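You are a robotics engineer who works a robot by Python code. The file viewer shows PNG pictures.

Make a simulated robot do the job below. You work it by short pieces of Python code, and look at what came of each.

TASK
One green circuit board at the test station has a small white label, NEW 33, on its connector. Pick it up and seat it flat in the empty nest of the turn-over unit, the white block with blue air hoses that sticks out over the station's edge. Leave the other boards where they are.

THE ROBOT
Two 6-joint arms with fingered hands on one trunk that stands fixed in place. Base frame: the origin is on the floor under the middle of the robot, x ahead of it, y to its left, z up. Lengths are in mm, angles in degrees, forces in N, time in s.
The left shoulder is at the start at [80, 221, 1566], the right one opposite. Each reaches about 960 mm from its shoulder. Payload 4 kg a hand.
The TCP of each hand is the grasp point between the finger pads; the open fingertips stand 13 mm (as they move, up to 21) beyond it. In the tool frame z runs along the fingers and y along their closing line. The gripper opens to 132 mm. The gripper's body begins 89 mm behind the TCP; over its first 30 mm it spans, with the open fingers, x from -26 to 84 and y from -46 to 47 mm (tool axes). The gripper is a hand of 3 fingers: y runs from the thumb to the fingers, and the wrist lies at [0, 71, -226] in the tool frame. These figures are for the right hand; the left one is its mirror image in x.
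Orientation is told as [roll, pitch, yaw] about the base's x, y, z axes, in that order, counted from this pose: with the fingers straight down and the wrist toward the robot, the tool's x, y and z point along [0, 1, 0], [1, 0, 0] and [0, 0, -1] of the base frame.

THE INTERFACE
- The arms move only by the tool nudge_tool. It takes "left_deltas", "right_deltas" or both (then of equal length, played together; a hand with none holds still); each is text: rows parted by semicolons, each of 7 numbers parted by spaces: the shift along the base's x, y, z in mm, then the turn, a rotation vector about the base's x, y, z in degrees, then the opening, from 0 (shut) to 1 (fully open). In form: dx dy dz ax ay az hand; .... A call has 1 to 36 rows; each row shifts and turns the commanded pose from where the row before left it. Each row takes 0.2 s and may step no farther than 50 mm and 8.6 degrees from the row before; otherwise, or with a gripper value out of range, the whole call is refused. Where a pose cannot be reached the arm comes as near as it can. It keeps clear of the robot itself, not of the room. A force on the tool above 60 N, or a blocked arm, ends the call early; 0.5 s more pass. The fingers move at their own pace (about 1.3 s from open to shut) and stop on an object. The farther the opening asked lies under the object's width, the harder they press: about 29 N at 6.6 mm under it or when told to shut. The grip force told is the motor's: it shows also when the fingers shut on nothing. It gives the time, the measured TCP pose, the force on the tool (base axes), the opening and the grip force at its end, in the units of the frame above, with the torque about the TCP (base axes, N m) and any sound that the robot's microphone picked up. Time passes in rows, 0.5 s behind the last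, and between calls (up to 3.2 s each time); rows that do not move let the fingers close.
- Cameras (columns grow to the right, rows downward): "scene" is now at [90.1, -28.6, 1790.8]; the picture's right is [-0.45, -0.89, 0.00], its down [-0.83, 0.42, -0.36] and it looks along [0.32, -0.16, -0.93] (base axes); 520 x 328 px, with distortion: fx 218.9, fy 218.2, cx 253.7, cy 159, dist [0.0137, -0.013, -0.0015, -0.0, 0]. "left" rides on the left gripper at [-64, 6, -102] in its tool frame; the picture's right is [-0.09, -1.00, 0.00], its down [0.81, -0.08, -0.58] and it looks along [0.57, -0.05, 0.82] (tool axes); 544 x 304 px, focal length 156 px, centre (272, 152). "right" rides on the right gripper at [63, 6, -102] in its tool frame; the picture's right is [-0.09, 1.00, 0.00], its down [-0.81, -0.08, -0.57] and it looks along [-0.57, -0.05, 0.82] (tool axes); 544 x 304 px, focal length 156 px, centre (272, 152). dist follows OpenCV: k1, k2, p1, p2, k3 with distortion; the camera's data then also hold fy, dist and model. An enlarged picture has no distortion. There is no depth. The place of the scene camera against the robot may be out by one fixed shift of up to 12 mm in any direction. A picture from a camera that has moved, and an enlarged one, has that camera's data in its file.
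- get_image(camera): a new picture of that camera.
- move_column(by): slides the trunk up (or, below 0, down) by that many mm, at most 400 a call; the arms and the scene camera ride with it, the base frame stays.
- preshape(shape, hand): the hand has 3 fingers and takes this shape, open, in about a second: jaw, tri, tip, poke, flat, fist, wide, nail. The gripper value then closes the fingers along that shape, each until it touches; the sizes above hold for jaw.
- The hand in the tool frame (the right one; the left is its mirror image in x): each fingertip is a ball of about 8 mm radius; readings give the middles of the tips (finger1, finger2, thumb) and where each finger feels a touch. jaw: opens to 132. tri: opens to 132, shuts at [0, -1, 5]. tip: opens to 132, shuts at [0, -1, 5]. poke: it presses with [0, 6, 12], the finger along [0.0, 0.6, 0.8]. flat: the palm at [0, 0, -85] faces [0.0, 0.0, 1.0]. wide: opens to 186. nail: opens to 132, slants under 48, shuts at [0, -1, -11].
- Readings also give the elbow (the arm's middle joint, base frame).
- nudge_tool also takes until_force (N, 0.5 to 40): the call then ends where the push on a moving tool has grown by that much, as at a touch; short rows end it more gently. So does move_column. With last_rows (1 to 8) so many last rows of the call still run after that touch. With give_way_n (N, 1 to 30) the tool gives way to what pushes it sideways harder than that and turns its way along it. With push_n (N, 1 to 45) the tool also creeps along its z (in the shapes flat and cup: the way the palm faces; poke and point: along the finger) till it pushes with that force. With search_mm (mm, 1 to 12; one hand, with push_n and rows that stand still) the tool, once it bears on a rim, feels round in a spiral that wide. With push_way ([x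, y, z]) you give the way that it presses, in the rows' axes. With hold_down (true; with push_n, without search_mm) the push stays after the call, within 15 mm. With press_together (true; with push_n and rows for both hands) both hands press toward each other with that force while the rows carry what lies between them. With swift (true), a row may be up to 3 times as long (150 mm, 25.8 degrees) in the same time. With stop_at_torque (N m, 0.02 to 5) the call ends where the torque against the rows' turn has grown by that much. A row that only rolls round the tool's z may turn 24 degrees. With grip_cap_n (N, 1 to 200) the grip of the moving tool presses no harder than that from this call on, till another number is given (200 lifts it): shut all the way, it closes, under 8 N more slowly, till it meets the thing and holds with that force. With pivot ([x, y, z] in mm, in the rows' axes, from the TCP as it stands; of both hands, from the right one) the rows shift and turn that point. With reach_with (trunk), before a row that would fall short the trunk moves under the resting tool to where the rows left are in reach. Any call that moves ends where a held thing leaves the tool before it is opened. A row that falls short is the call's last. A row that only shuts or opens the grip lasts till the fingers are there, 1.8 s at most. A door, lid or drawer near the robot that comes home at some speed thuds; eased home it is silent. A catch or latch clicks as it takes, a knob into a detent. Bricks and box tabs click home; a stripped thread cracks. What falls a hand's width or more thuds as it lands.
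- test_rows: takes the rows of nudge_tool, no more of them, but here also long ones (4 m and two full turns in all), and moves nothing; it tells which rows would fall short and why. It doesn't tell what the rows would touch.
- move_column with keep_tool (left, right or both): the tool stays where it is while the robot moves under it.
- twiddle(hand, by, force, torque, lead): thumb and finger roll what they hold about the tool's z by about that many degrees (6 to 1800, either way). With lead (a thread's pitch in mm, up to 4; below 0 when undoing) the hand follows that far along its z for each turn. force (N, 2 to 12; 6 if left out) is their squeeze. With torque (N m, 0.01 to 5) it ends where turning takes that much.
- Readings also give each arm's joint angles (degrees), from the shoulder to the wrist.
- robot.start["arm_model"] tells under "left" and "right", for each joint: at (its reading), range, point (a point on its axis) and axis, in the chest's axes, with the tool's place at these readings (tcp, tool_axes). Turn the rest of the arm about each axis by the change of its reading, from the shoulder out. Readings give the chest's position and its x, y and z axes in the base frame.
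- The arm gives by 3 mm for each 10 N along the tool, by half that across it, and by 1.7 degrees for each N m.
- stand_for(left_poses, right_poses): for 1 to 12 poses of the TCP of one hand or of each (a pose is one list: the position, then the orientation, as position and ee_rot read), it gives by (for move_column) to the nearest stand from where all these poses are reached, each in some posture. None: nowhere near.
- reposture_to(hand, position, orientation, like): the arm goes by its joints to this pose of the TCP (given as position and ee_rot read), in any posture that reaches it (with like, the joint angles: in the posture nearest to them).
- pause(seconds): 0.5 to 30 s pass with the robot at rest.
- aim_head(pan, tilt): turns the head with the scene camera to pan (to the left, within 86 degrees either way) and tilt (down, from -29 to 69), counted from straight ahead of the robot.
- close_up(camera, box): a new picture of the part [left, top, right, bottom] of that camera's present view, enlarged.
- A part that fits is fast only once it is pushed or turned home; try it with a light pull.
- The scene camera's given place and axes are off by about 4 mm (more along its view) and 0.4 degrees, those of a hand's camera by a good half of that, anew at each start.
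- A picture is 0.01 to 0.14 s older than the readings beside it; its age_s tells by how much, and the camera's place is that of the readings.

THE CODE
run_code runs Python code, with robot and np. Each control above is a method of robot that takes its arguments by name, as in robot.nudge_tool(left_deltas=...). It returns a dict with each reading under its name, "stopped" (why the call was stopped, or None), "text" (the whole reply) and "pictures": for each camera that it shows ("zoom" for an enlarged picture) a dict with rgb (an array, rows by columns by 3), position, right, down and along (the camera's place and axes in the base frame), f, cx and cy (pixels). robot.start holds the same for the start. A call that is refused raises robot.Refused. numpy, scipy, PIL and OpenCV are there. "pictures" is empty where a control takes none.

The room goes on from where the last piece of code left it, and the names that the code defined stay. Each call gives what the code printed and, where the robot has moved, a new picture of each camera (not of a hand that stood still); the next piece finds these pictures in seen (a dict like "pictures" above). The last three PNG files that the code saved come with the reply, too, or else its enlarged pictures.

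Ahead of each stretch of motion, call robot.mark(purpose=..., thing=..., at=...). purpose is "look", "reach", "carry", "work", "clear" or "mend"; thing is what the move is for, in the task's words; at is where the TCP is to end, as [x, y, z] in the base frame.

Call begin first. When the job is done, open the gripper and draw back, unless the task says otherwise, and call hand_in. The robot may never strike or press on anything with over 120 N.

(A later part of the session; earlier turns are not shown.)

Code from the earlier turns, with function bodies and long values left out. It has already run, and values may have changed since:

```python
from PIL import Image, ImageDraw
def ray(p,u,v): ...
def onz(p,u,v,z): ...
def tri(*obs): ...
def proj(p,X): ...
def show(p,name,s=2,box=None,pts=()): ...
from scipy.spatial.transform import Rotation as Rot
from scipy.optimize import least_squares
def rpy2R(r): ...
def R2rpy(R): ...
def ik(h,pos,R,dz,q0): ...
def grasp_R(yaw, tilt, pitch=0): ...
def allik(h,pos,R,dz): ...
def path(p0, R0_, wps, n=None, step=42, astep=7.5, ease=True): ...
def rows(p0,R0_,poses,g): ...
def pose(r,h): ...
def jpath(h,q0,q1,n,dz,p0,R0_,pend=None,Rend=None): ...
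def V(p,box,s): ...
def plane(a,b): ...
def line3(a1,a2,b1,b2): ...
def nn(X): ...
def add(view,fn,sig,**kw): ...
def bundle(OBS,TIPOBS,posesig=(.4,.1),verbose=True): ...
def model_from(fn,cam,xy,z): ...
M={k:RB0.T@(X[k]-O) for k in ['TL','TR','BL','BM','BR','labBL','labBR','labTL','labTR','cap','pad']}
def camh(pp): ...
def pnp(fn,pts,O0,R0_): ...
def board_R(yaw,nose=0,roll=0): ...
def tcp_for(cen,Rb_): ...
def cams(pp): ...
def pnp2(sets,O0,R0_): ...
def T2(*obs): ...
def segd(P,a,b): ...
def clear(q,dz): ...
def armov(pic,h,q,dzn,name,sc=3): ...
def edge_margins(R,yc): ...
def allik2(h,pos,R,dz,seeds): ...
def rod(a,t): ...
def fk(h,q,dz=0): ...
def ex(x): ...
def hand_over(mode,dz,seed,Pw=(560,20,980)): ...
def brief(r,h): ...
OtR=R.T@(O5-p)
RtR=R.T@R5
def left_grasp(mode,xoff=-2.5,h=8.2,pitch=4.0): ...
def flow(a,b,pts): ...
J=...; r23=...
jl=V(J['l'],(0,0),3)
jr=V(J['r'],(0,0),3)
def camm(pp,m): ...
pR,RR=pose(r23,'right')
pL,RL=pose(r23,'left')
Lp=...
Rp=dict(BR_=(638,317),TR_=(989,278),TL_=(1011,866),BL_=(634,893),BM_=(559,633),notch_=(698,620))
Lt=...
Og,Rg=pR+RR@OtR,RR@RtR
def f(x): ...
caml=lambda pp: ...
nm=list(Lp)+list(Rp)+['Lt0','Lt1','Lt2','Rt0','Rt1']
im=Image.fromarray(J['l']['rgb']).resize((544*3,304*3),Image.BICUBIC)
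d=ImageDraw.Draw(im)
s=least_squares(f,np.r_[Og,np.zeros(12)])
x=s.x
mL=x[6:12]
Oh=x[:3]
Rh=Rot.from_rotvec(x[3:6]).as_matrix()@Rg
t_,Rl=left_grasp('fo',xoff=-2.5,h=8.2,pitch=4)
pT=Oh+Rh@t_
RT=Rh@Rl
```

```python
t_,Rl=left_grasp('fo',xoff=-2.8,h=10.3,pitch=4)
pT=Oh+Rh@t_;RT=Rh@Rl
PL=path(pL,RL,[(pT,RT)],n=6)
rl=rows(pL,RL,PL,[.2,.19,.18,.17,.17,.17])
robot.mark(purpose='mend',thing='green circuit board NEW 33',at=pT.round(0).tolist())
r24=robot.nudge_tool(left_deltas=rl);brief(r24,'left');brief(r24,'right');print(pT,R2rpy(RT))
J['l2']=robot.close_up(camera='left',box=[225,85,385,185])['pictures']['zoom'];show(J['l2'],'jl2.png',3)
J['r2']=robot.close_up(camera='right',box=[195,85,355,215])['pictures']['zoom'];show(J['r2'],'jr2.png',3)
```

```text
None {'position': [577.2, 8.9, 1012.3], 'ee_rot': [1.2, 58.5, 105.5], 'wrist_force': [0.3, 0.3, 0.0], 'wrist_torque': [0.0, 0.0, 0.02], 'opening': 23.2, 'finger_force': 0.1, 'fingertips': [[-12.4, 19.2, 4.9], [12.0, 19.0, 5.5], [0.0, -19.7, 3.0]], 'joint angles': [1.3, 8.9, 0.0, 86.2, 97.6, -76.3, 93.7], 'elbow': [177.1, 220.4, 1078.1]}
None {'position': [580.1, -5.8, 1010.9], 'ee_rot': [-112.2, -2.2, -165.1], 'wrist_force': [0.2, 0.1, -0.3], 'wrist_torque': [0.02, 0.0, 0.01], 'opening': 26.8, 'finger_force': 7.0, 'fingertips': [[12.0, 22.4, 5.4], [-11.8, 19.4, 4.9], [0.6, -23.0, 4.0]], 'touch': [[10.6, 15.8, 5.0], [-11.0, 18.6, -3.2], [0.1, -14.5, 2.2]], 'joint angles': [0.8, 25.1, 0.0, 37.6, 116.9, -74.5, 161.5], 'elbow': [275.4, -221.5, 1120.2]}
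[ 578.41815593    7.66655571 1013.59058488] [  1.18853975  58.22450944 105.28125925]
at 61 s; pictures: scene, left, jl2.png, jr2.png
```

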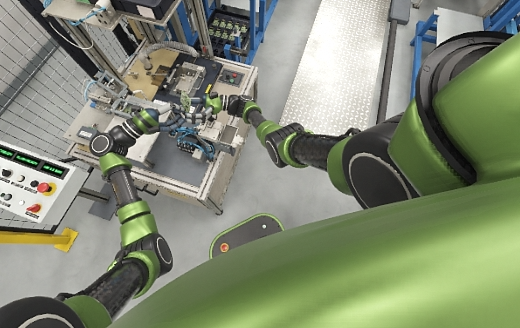

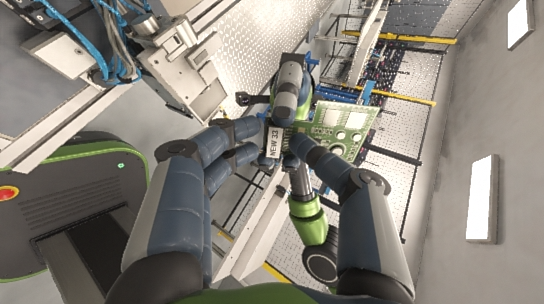

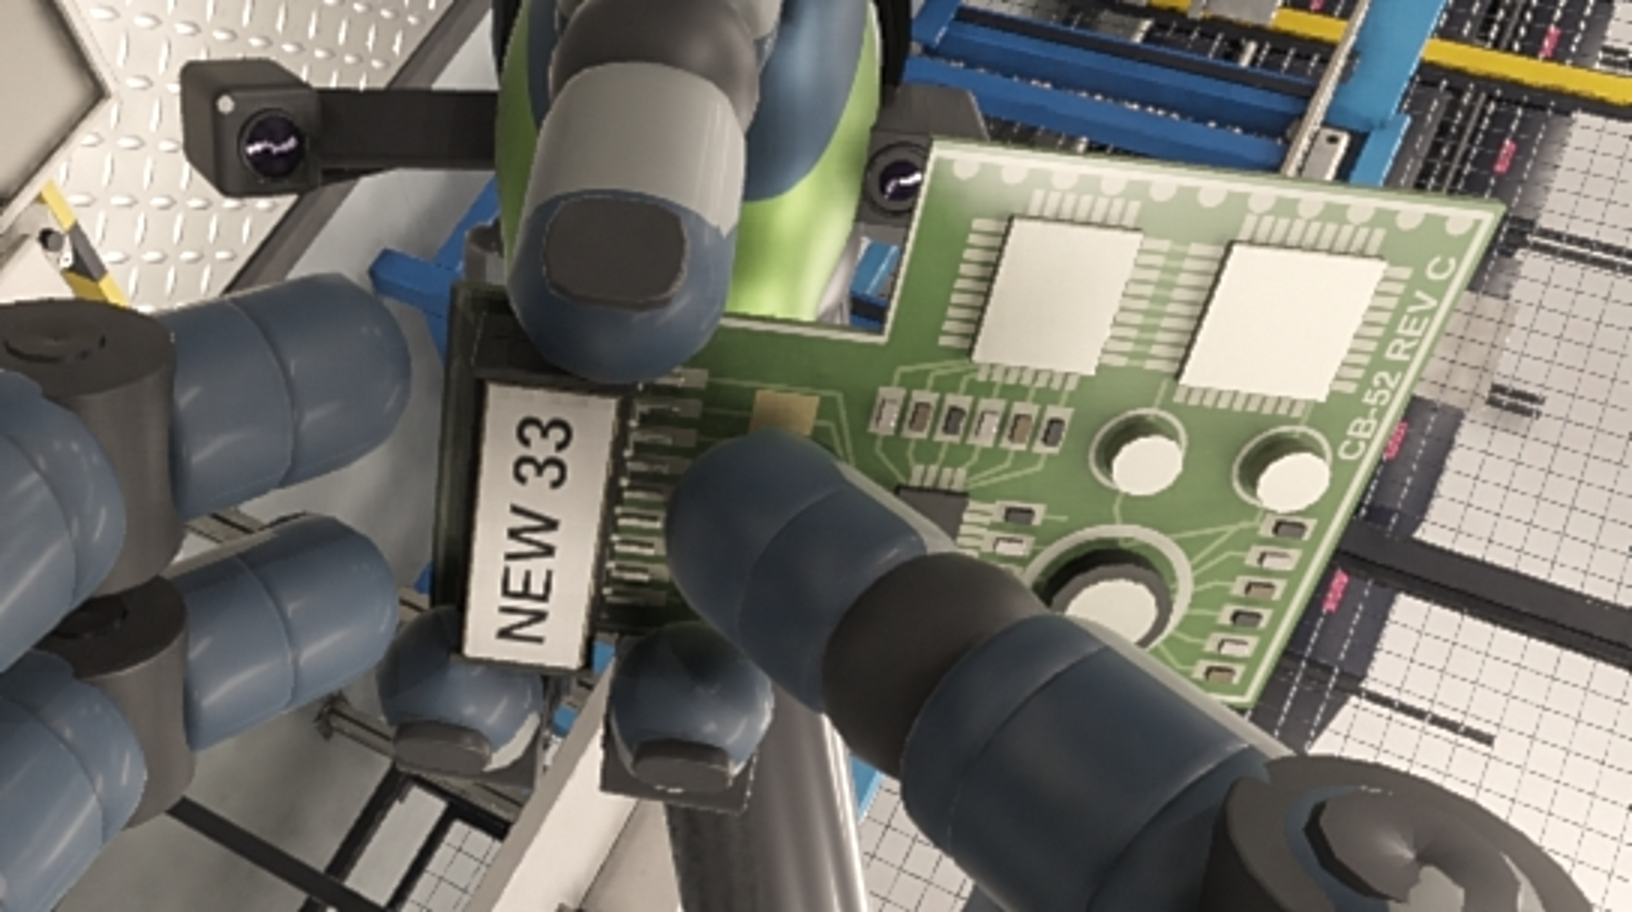

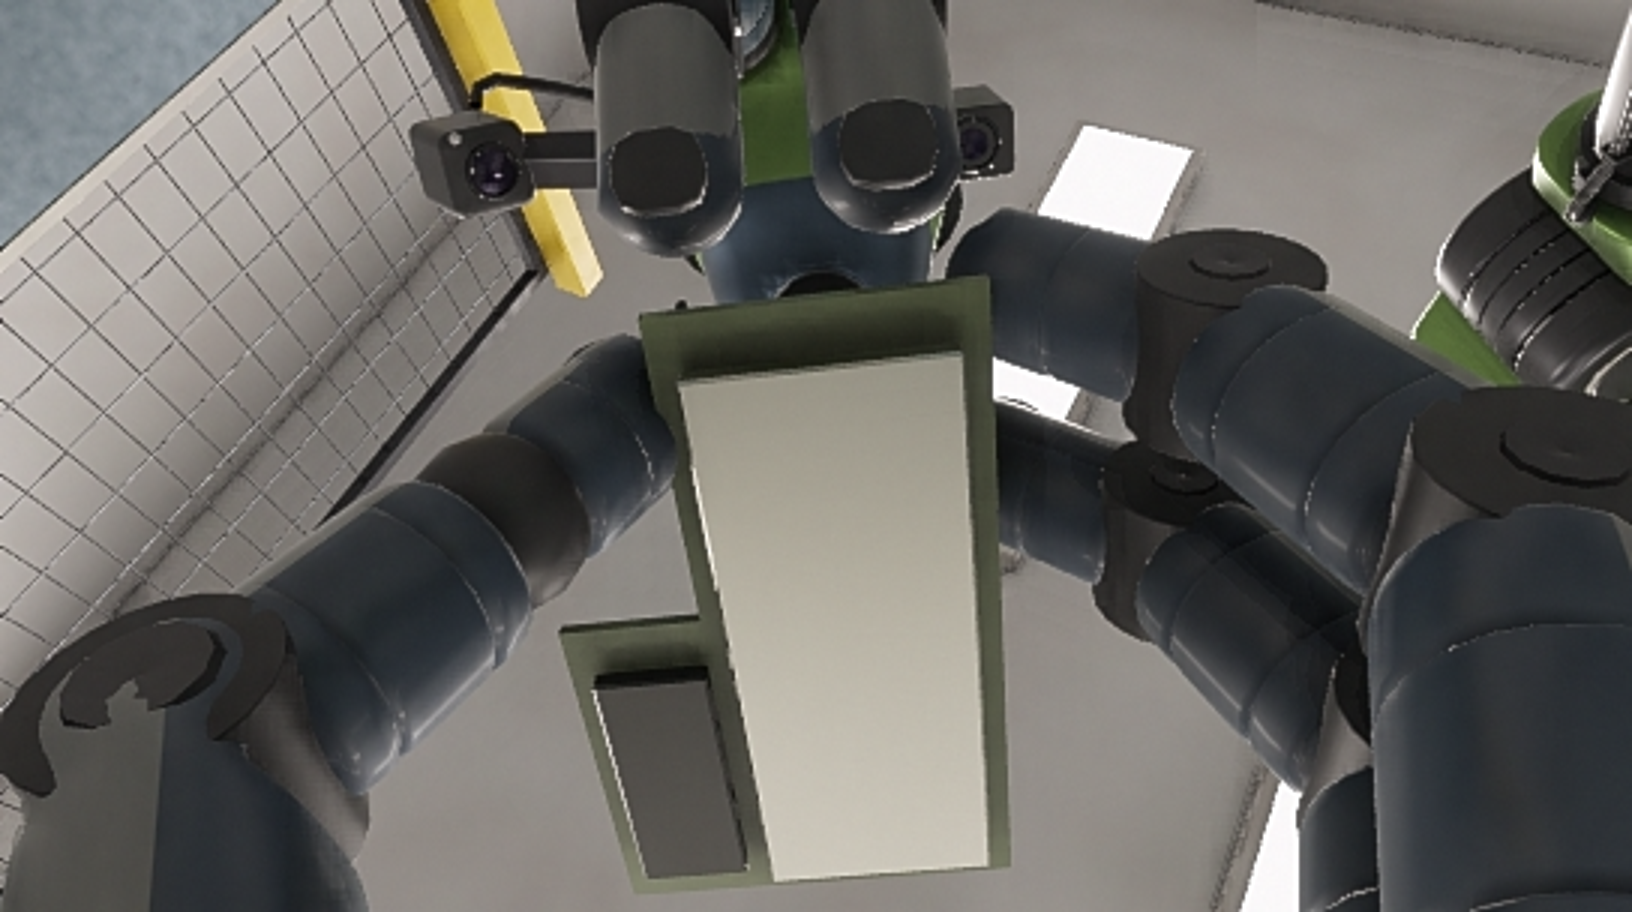

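```python
jl2=V(J['l2'],(0,0),3);jr2=V(J['r2'],(0,0),3)
pR2,RR2=pose(r24,'right');pL2,RL2=pose(r24,'left')
Lp2=dict(BM=(931,139),BL=(1506,204),TL=(1255,708),notch=(888,341),labBR=(485,381),labBL=(619,394),labTL=(582,668),labTR=(462,654),c2=(1292,481),c3=(1147,464),r1=(1219,673),r6=(1290,528),pad=(819,396),BR=(452,281))
Lt2=[(pL2+RL2@np.array(t),xy) for t,xy in zip([[-11.9,19.2,5.1],[12,19.1,5.3],[0,-19.9,3.7]],[(317,372),(316,600),(755,519)])]
def f2(x):
    r=list(f(x[:15]));R=Rot.from_rotvec(x[18:21]).as_matrix()@Rg;O_=x[15:18];cl=camm(J['l2'],x[6:12]);cr=camh(J['r2']);sh=x[21:24]
    for k,xy in Lp2.items(): r+=list((proj(cl,O_+R@M[k])-jl2(*xy)[1:])/.7)
    for k,xy in Rp.items(): r+=list((proj(cr,O_+sh+R@M[k])-jr2(*xy)[1:])/.6)
    for T,xy in Lt2: r+=list((proj(cl,T)-jl2(*xy)[1:])/2.5)
    for (T,_),xy in zip(Lt2[:2],[(670,183),(886,160)]): r+=list((proj(cr,T+sh)-jr2(*xy)[1:])/2.)
    return np.r_[r,(sh-x[12:15])/.7]
s2=least_squares(f2,np.r_[x,x[:6],x[12:15]]);y=s2.x;mL=y[6:12]
print(2*s2.cost,len(s2.fun),mL.round(2),y[12:15].round(1),y[21:].round(1))
Oh=y[15:18];Rh=Rot.from_rotvec(y[18:21]).as_matrix()@Rg
print('left tips',[(Rh.T@(T-Oh)).round(1) for T,_ in Lt2])
print('right tips',[(Rh.T@(pR2+RR2@np.array(t)-y[21:]-Oh)).round(1) for t in r24['right_fingertips']])
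```

```text
137.73328371399708 112 [-2.86 -0.26  0.31 -0.13 -0.08  0.11] [-0.3 -2.4 -2.4] [ 0.4 -2.4 -2.8]
left tips [array([-14.4, -20.6,  11. ]), array([  9.5, -20.4,  10.7]), array([-2.6, 18.5,  9.7])]
right tips [array([20.8, -5.8,  8.6]), array([17.1, 17.9, 10.3]), array([-24.9,   4.3,   8.2])]
at 61 s; pictures: none, as the robot has not moved
```

```python
dv=Rh@np.array([-0.2,1.0,-2.3])
robot.mark(purpose='mend',thing='green circuit board NEW 33',at=(pL2+dv).round(0).tolist())
r25=robot.nudge_tool(left_deltas='; '.join(['%.2f %.2f %.2f 0 0 0 0.17'%tuple(dv/2)]*2));brief(r25,'left');brief(r25,'right')
J['l3']=robot.close_up(camera='left',box=[225,85,385,185])['pictures']['zoom'];show(J['l3'],'jl3.png',3)
J['r3']=robot.close_up(camera='right',box=[195,85,355,215])['pictures']['zoom']
print(flow(J['r2'],J['r3'],np.array([(682,383),(960,353),(596,685),(706,680),(559,633),(988,866)])/3))
print(Rh.T@(pose(r25,'left')[0]-pL2))
```

```text
None {'position': [579.1, 6.4, 1013.7], 'ee_rot': [1.2, 58.6, 105.4], 'wrist_force': [0.0, 0.0, -0.3], 'wrist_torque': [-0.03, -0.03, 0.0], 'opening': 23.1, 'finger_force': 0.1, 'fingertips': [[-12.4, 19.2, 4.9], [12.0, 19.0, 5.5], [0.0, -19.7, 3.0]], 'joint angles': [1.0, 9.0, 0.0, 85.9, 97.7, -76.0, 93.5], 'elbow': [175.5, 224.1, 1080.8]}
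None {'position': [580.1, -5.9, 1010.9], 'ee_rot': [-112.2, -2.2, -165.1], 'wrist_force': [-0.4, 0.9, -0.5], 'wrist_torque': [0.01, 0.0, 0.02], 'opening': 27.3, 'finger_force': 6.3, 'fingertips': [[12.0, 22.4, 5.4], [-12.3, 19.1, 4.4], [0.1, -20.9, 4.5]], 'touch': [[10.9, 16.3, 4.5], [-11.4, 18.4, -5.5], [1.2, -15.3, 2.4]], 'joint angles': [0.8, 25.1, 0.0, 37.6, 116.9, -74.5, 161.5], 'elbow': [273.5, -221.7, 1119.8]}
[[0.14000000059604645, -1.9199999570846558], [-0.7400000095367432, -2.890000104904175], [0.12999999523162842, 4.929999828338623], [1.5800000429153442, 4.570000171661377], [0.27000001072883606, 4.409999847412109], [4.159999847412109, 44.91999816894531]]
[-1.21570969  2.591268   -1.90456823]
at 61 s; pictures: scene, jl3.png
```

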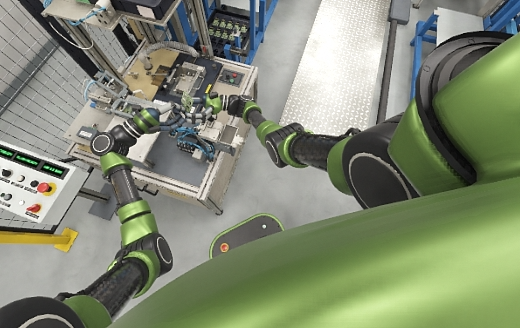

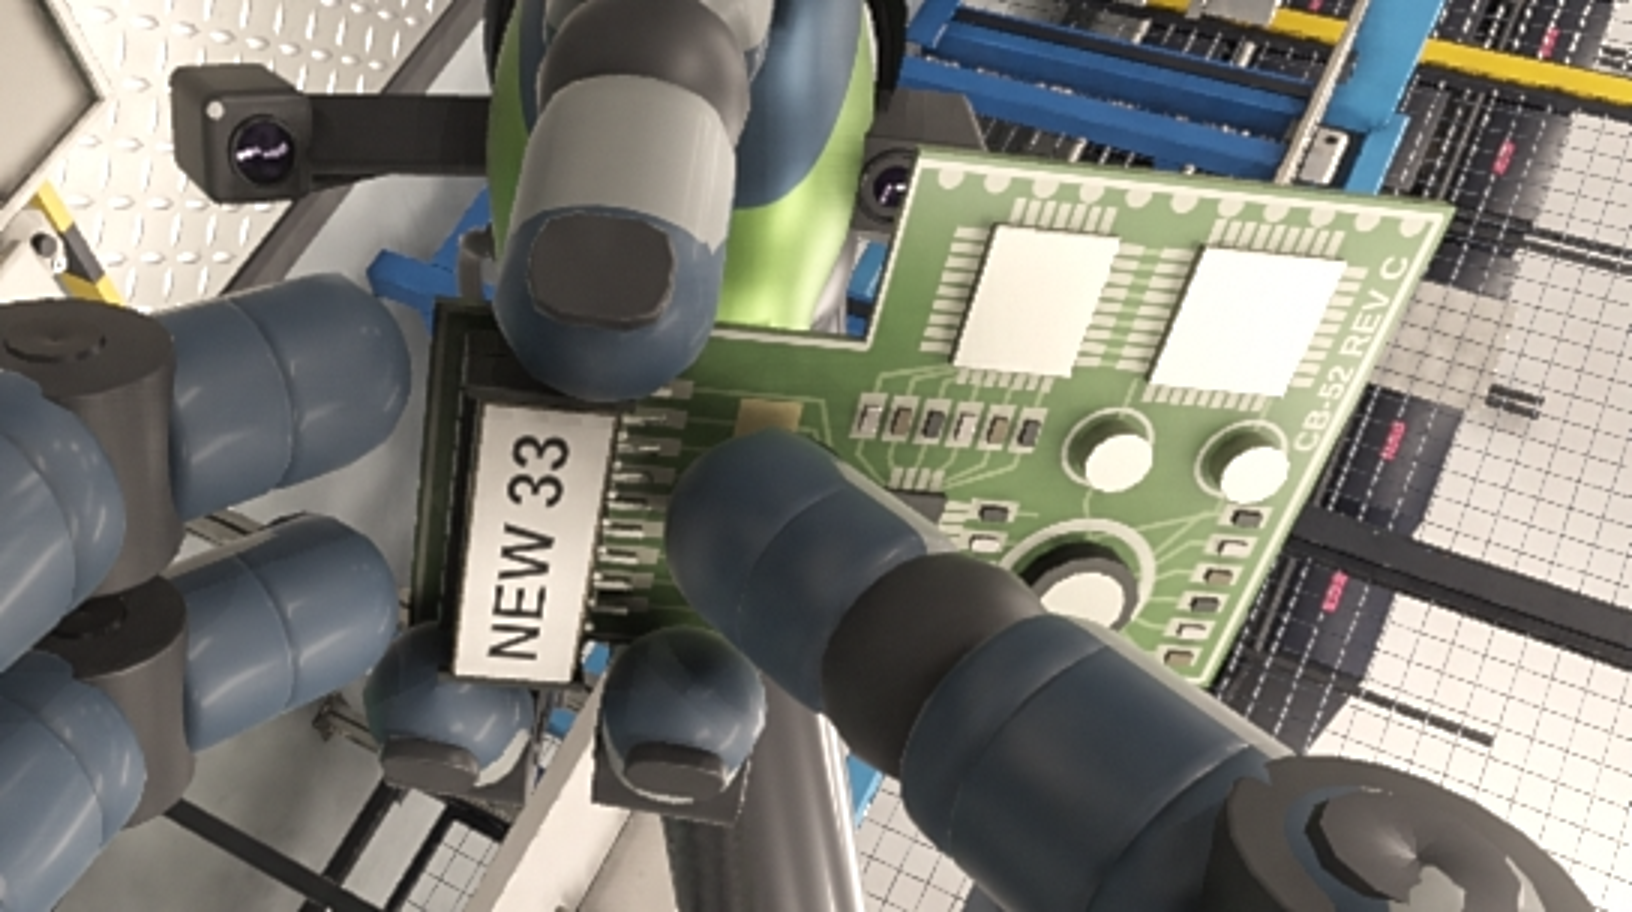

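```python
jl3=V(J['l3'],(0,0),3)
caml=lambda pp:camm(pp,mL)
Oh3,Rh3=pnp2([(caml,jl3,dict(BM=(917,146),BL=(1455,207),TL=(1211,690),notch=(870,348),labBR=(482,403),labBL=(613,416),labTL=(572,682),labTR=(454,673),c2=(1254,474),c3=(1117,463),r1=(1180,657),r6=(1246,517),pad=(801,403),BR=(435,298)),1)],Oh,Rh)
pL3,RL3=pose(r25,'left')
print(np.degrees(Rot.from_matrix(Rh.T@Rh3).as_rotvec()))
print('left tips',[(Rh3.T@(pL3+RL3@np.array(t)-Oh3)).round(1) for t in [[-11.9,19.2,5.1],[12,19.1,5.3],[0,-19.9,3.7]]])
print('closed',[(Rh3.T@(pL3+RL3@np.array(t)-Oh3)).round(1) for t in [[-11.9,12.5,5.1],[12,12.5,5.3],[0,-12.5,3.2]]])
show(J['r3'],'jr3.png',3)
```

```text
rms 0.95 O [ 577.8   -4.6 1006.4] nose up 57.1 top edge up -0.7 yaw 103.2
[-5.24600241  0.74314306 -1.09242373]
left tips [array([-15.4, -18.8,   6.9]), array([  8.4, -18.2,   7. ]), array([-4.4, 20.5,  9.4])]
closed [array([-15.6, -12.1,   7.1]), array([  8.3, -11.6,   7.1]), array([-4.2, 13.1,  9.7])]
at 61 s; pictures: jr3.png
```

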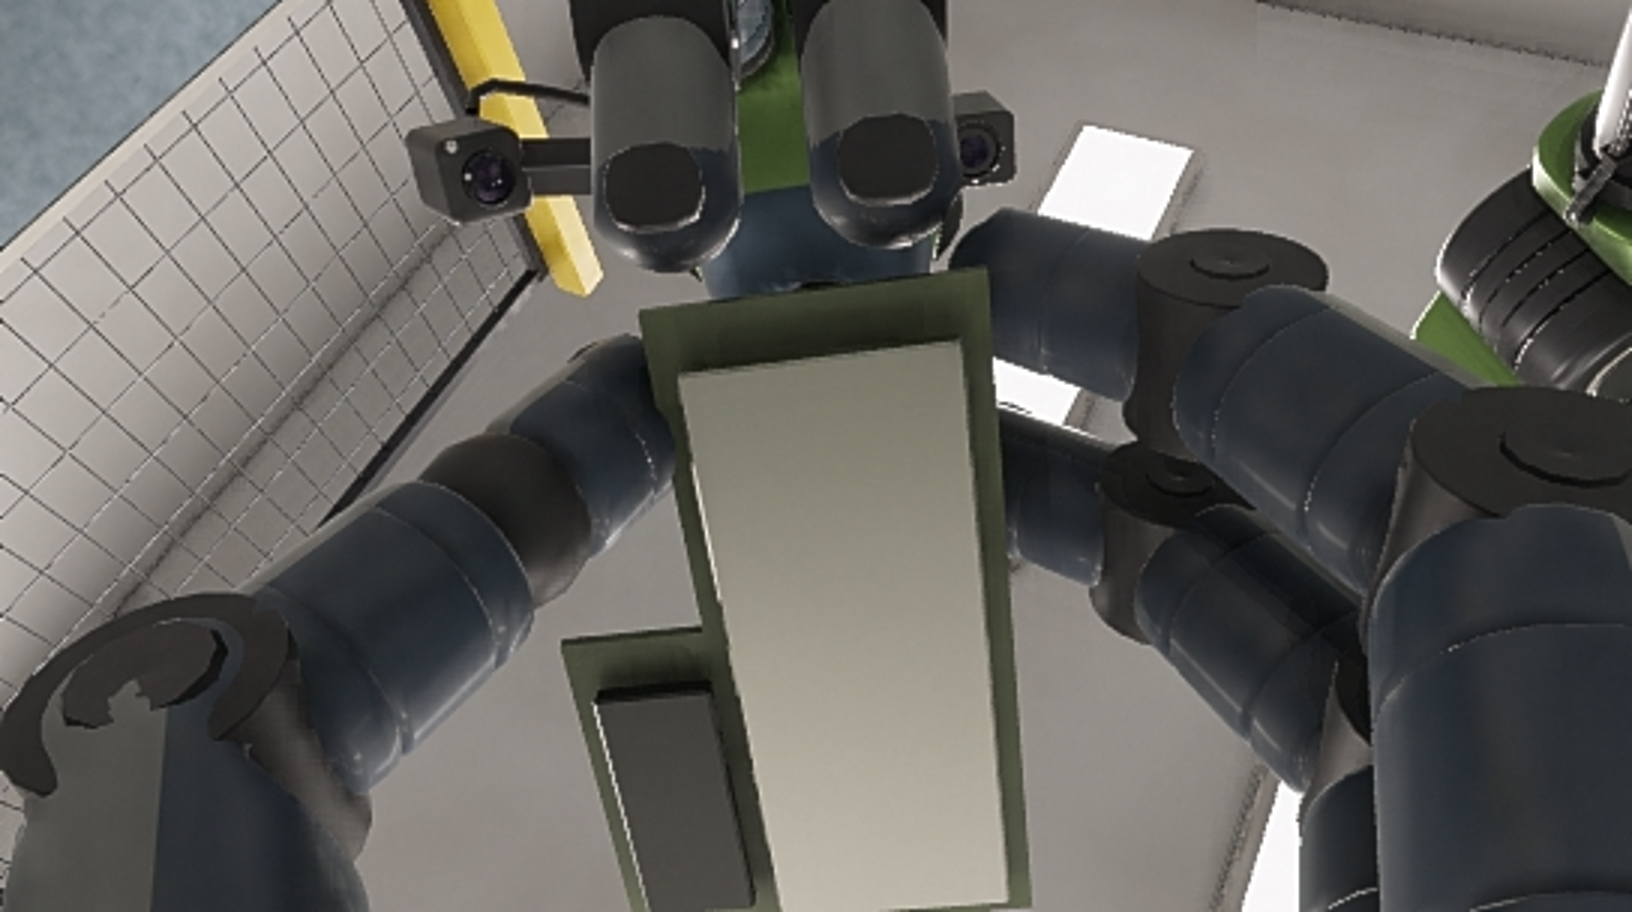

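```python
dv=Rh3@np.array([0.9,-0.3,0])
robot.mark(purpose='mend',thing='green circuit board NEW 33',at=(pL3+dv).round(0).tolist())
r26=robot.nudge_tool(left_deltas='%.2f %.2f %.2f 0 0 0 0.17; 0 0 0 0 0 0 0; 0 0 0 0 0 0 0; 0 0 0 0 0 0 0'%tuple(dv),grip_cap_n=7);brief(r26,'left');brief(r26,'right')
J['l4']=robot.close_up(camera='left',box=[225,85,385,185])['pictures']['zoom'];show(J['l4'],'jl4.png',3)
J['r4']=robot.close_up(camera='right',box=[195,85,355,215])['pictures']['zoom'];show(J['r4'],'jr4.png',3)
```

```text
None {'position': [578.0, 6.1, 1013.7], 'ee_rot': [1.3, 58.6, 105.4], 'wrist_force': [0.3, -0.2, 0.8], 'mean force': [0.08, -0.39, 0.72], 'wrist_torque': [0.04, -0.01, 0.01], 'opening': 12.0, 'finger_force': 6.7, 'fingertips': [[-12.1, 14.5, 5.5], [12.4, 15.0, 4.2], [0.1, -12.7, 3.7]], 'touch': [[-10.7, 7.7, 4.9], [12.1, 8.0, 5.0], [-1.1, -6.6, 4.0]], 'joint angles': [1.0, 8.9, 0.0, 86.2, 97.6, -76.0, 93.6], 'elbow': [173.9, 222.3, 1080.5]}
None {'position': [580.0, -5.6, 1010.7], 'ee_rot': [-112.2, -2.2, -165.2], 'wrist_force': [-0.7, 0.9, -1.2], 'mean force': [0.27, 0.06, -0.52], 'wrist_torque': [-0.02, 0.03, -0.02], 'opening': 27.4, 'finger_force': 6.8, 'fingertips': [[12.0, 22.4, 5.4], [-12.3, 19.1, 4.4], [0.1, -20.9, 4.5]], 'touch': [[12.2, 16.0, 4.0], [-10.8, 19.0, -6.3], [0.6, -15.2, 2.1]], 'joint angles': [0.8, 25.1, 0.0, 37.6, 116.9, -74.5, 161.5], 'elbow': [275.9, -223.1, 1120.7]}
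at 63 s; pictures: scene, left, jl4.png, jr4.png
```

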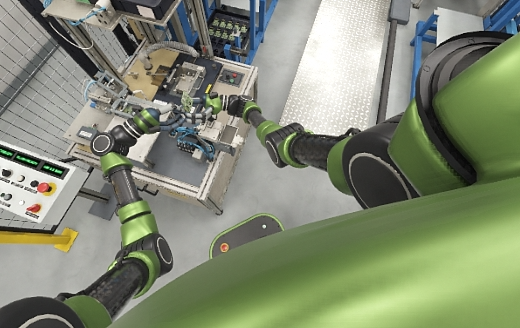

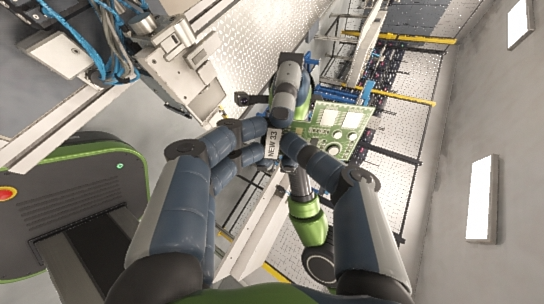

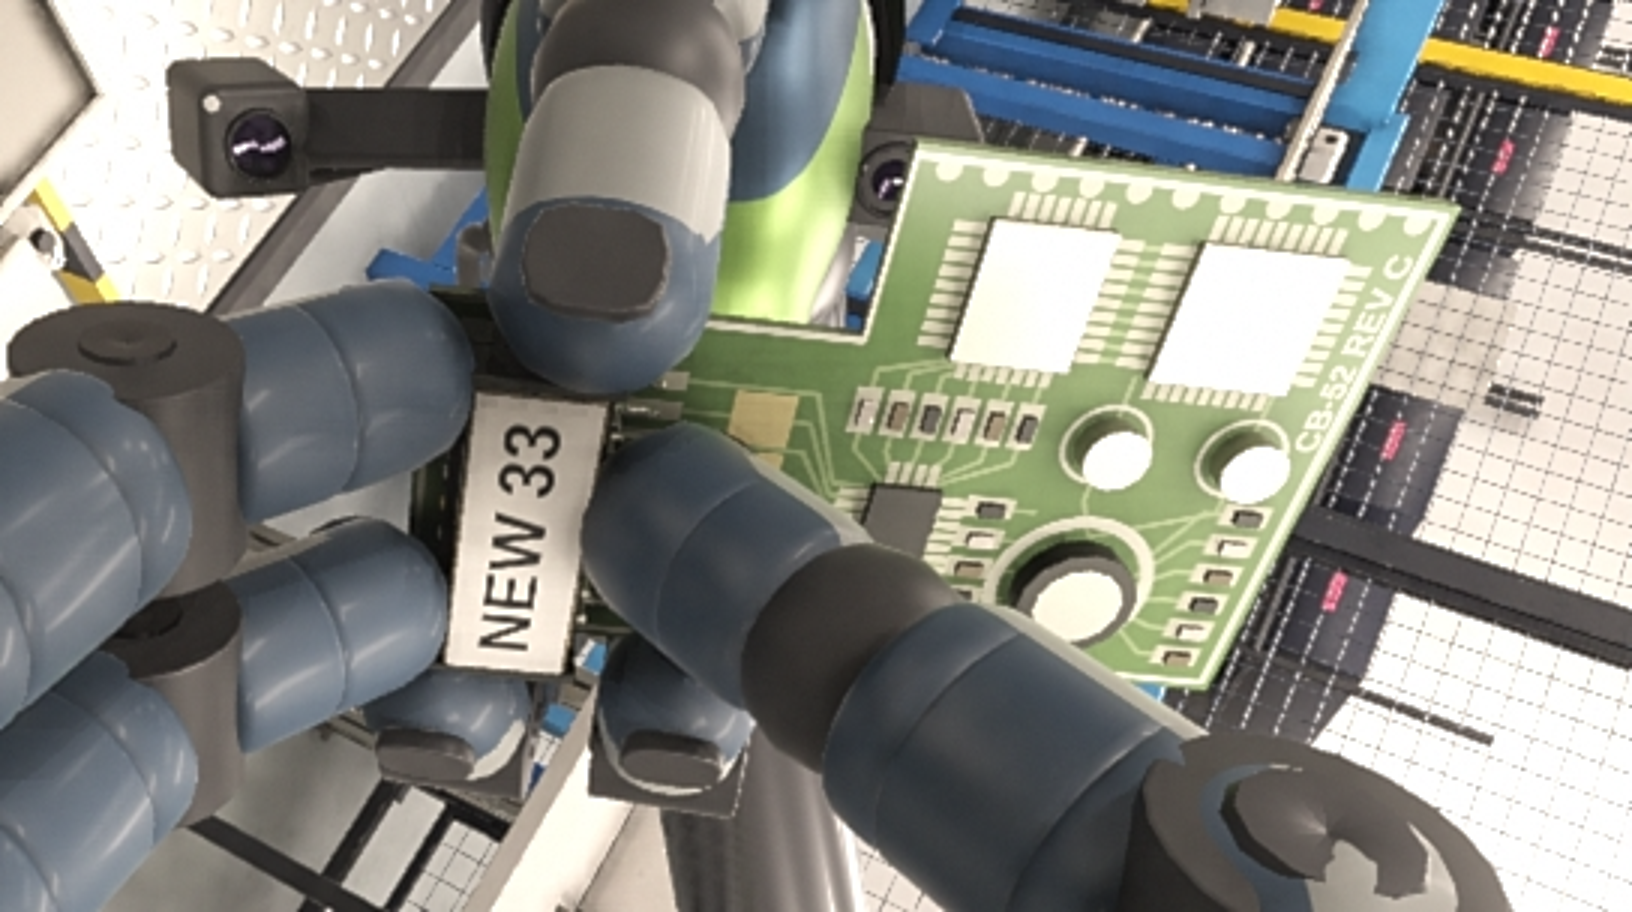

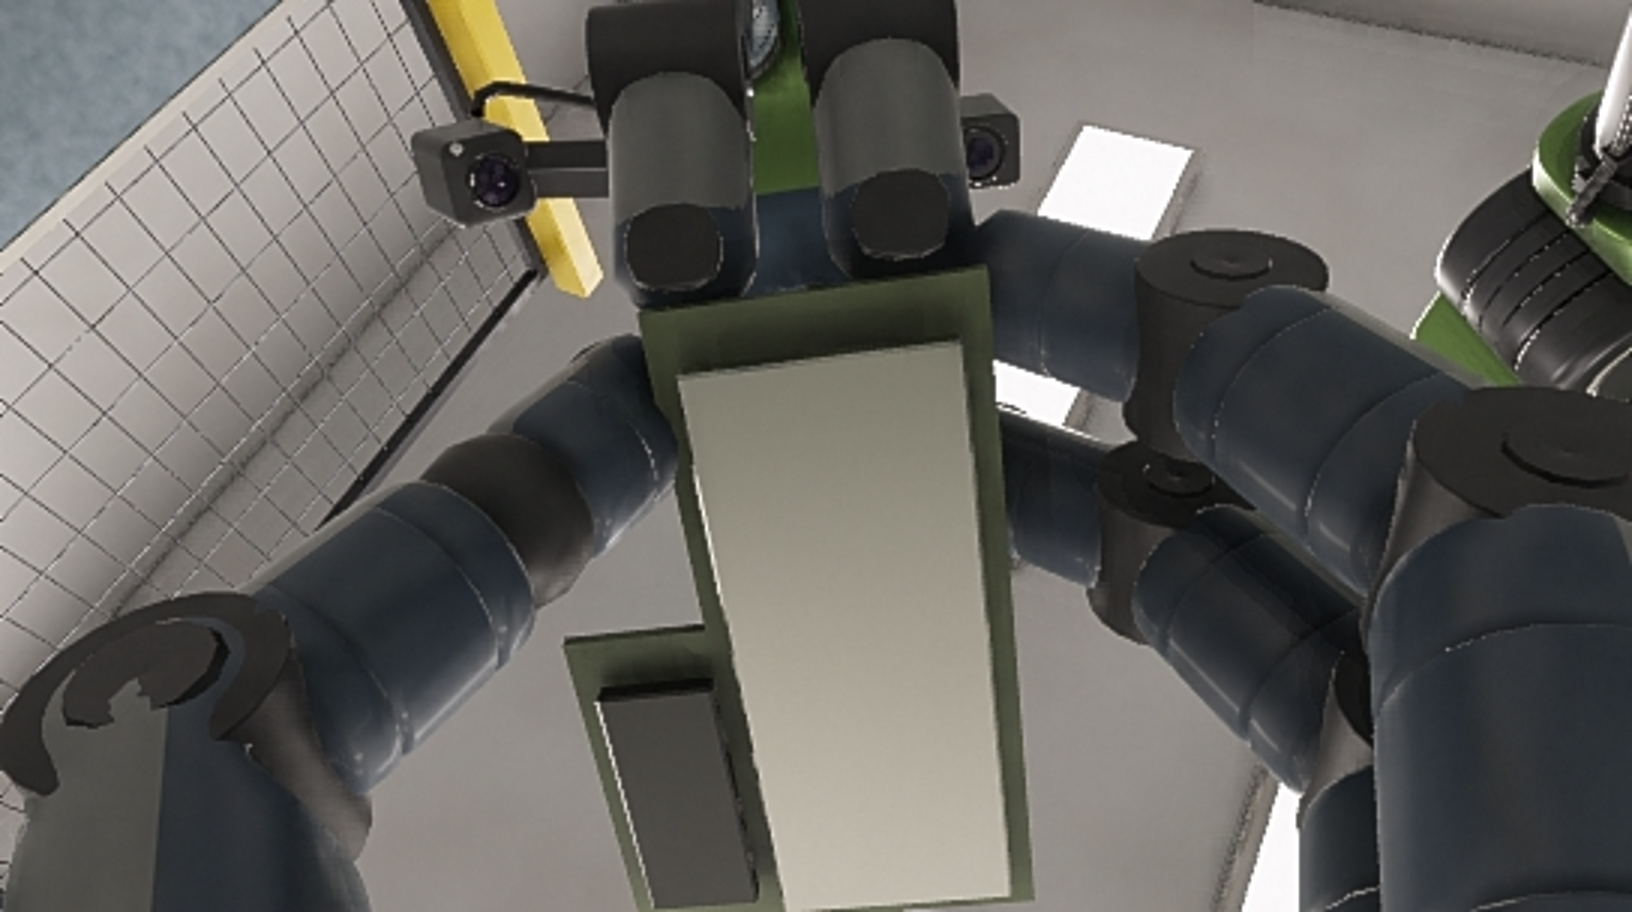

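```python
robot.mark(purpose='mend',thing='green circuit board NEW 33',at=[580,-6,1011])
r27=robot.nudge_tool(right_deltas='0 0 0 0 0 0 0.27; 0 0 0 0 0 0 0.38');brief(r27,'left');brief(r27,'right')
J['l5']=robot.close_up(camera='left',box=[225,85,385,185])['pictures']['zoom'];show(J['l5'],'jl5.png',3)
r28=robot.pause(seconds=2);brief(r28,'left')
J['l6']=robot.close_up(camera='left',box=[225,85,385,185])['pictures']['zoom'];show(J['l6'],'jl6.png',3)
pts=np.array([(987,218),(1116,232),(1350,260),(1148,382),(1254,474),(1178,657),(476,393),(446,664)])/3
print(flow(J['l4'],J['l5'],pts));print(flow(J['l5'],J['l6'],pts))
```

```text
None {'position': [577.9, 6.3, 1013.5], 'ee_rot': [1.3, 58.4, 105.5], 'wrist_force': [0.0, 0.0, -0.1], 'mean force': [0.31, -0.02, 0.08], 'wrist_torque': [0.0, -0.02, 0.03], 'opening': 11.3, 'finger_force': 6.7, 'fingertips': [[-12.1, 14.5, 5.5], [11.7, 13.6, 5.5], [0.1, -12.7, 3.7]], 'touch': [[-10.7, 8.6, 4.4], [11.6, 8.3, 5.3], [-1.4, -7.3, 4.4]], 'joint angles': [1.0, 8.8, 0.0, 86.2, 97.6, -76.0, 93.6], 'elbow': [173.9, 222.3, 1080.5]}
None {'position': [580.1, -5.8, 1010.9], 'ee_rot': [-112.2, -2.3, -165.0], 'wrist_force': [0.9, 0.0, -0.2], 'mean force': [0.11, 0.04, -0.1], 'wrist_torque': [-0.01, 0.01, 0.03], 'opening': 50.0, 'finger_force': 0.0, 'fingertips': [[12.8, 32.2, 5.4], [-12.2, 33.4, 4.8], [0.0, -34.3, 4.2]], 'joint angles': [0.8, 25.1, 0.0, 37.6, 116.9, -74.5, 161.5], 'elbow': [276.0, -224.1, 1120.7]}
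None {'position': [578.0, 6.3, 1013.6], 'ee_rot': [1.3, 58.4, 105.5], 'wrist_force': [0.6, 0.4, -0.2], 'mean force': [-0.1, 0.0, -0.09], 'wrist_torque': [-0.03, 0.0, 0.0], 'opening': 11.3, 'finger_force': 7.3, 'fingertips': [[-12.1, 14.5, 5.5], [11.7, 13.6, 5.5], [0.1, -12.7, 3.7]], 'touch': [[-11.0, 8.1, 5.3], [11.6, 7.7, 5.5], [-1.0, -6.7, 5.3]], 'joint angles': [1.0, 8.8, 0.0, 86.2, 97.6, -76.0, 93.6], 'elbow': [173.9, 222.3, 1080.5]}
[[-0.699999988079071, -0.4399999976158142], [-0.7400000095367432, -0.7699999809265137], [-0.6399999856948853, -0.75], [-0.18000000715255737, -1.0], [-0.2800000011920929, -0.5400000214576721], [0.009999999776482582, -0.49000000953674316], [-0.2199999988079071, -0.49000000953674316], [-0.2199999988079071, 0.1599999964237213]]
[[0.009999999776482582, 0.019999999552965164], [-0.07999999821186066, 0.029999999329447746], [-0.11999999731779099, 0.029999999329447746], [0.019999999552965164, -0.05000000074505806], [0.14000000059604645, -0.10000000149011612], [0.0, 0.009999999776482582], [0.03999999910593033, 0.05999999865889549], [0.009999999776482582, -0.03999999910593033]]
at 67 s; pictures: scene, right, jl5.png, jl6.png
```

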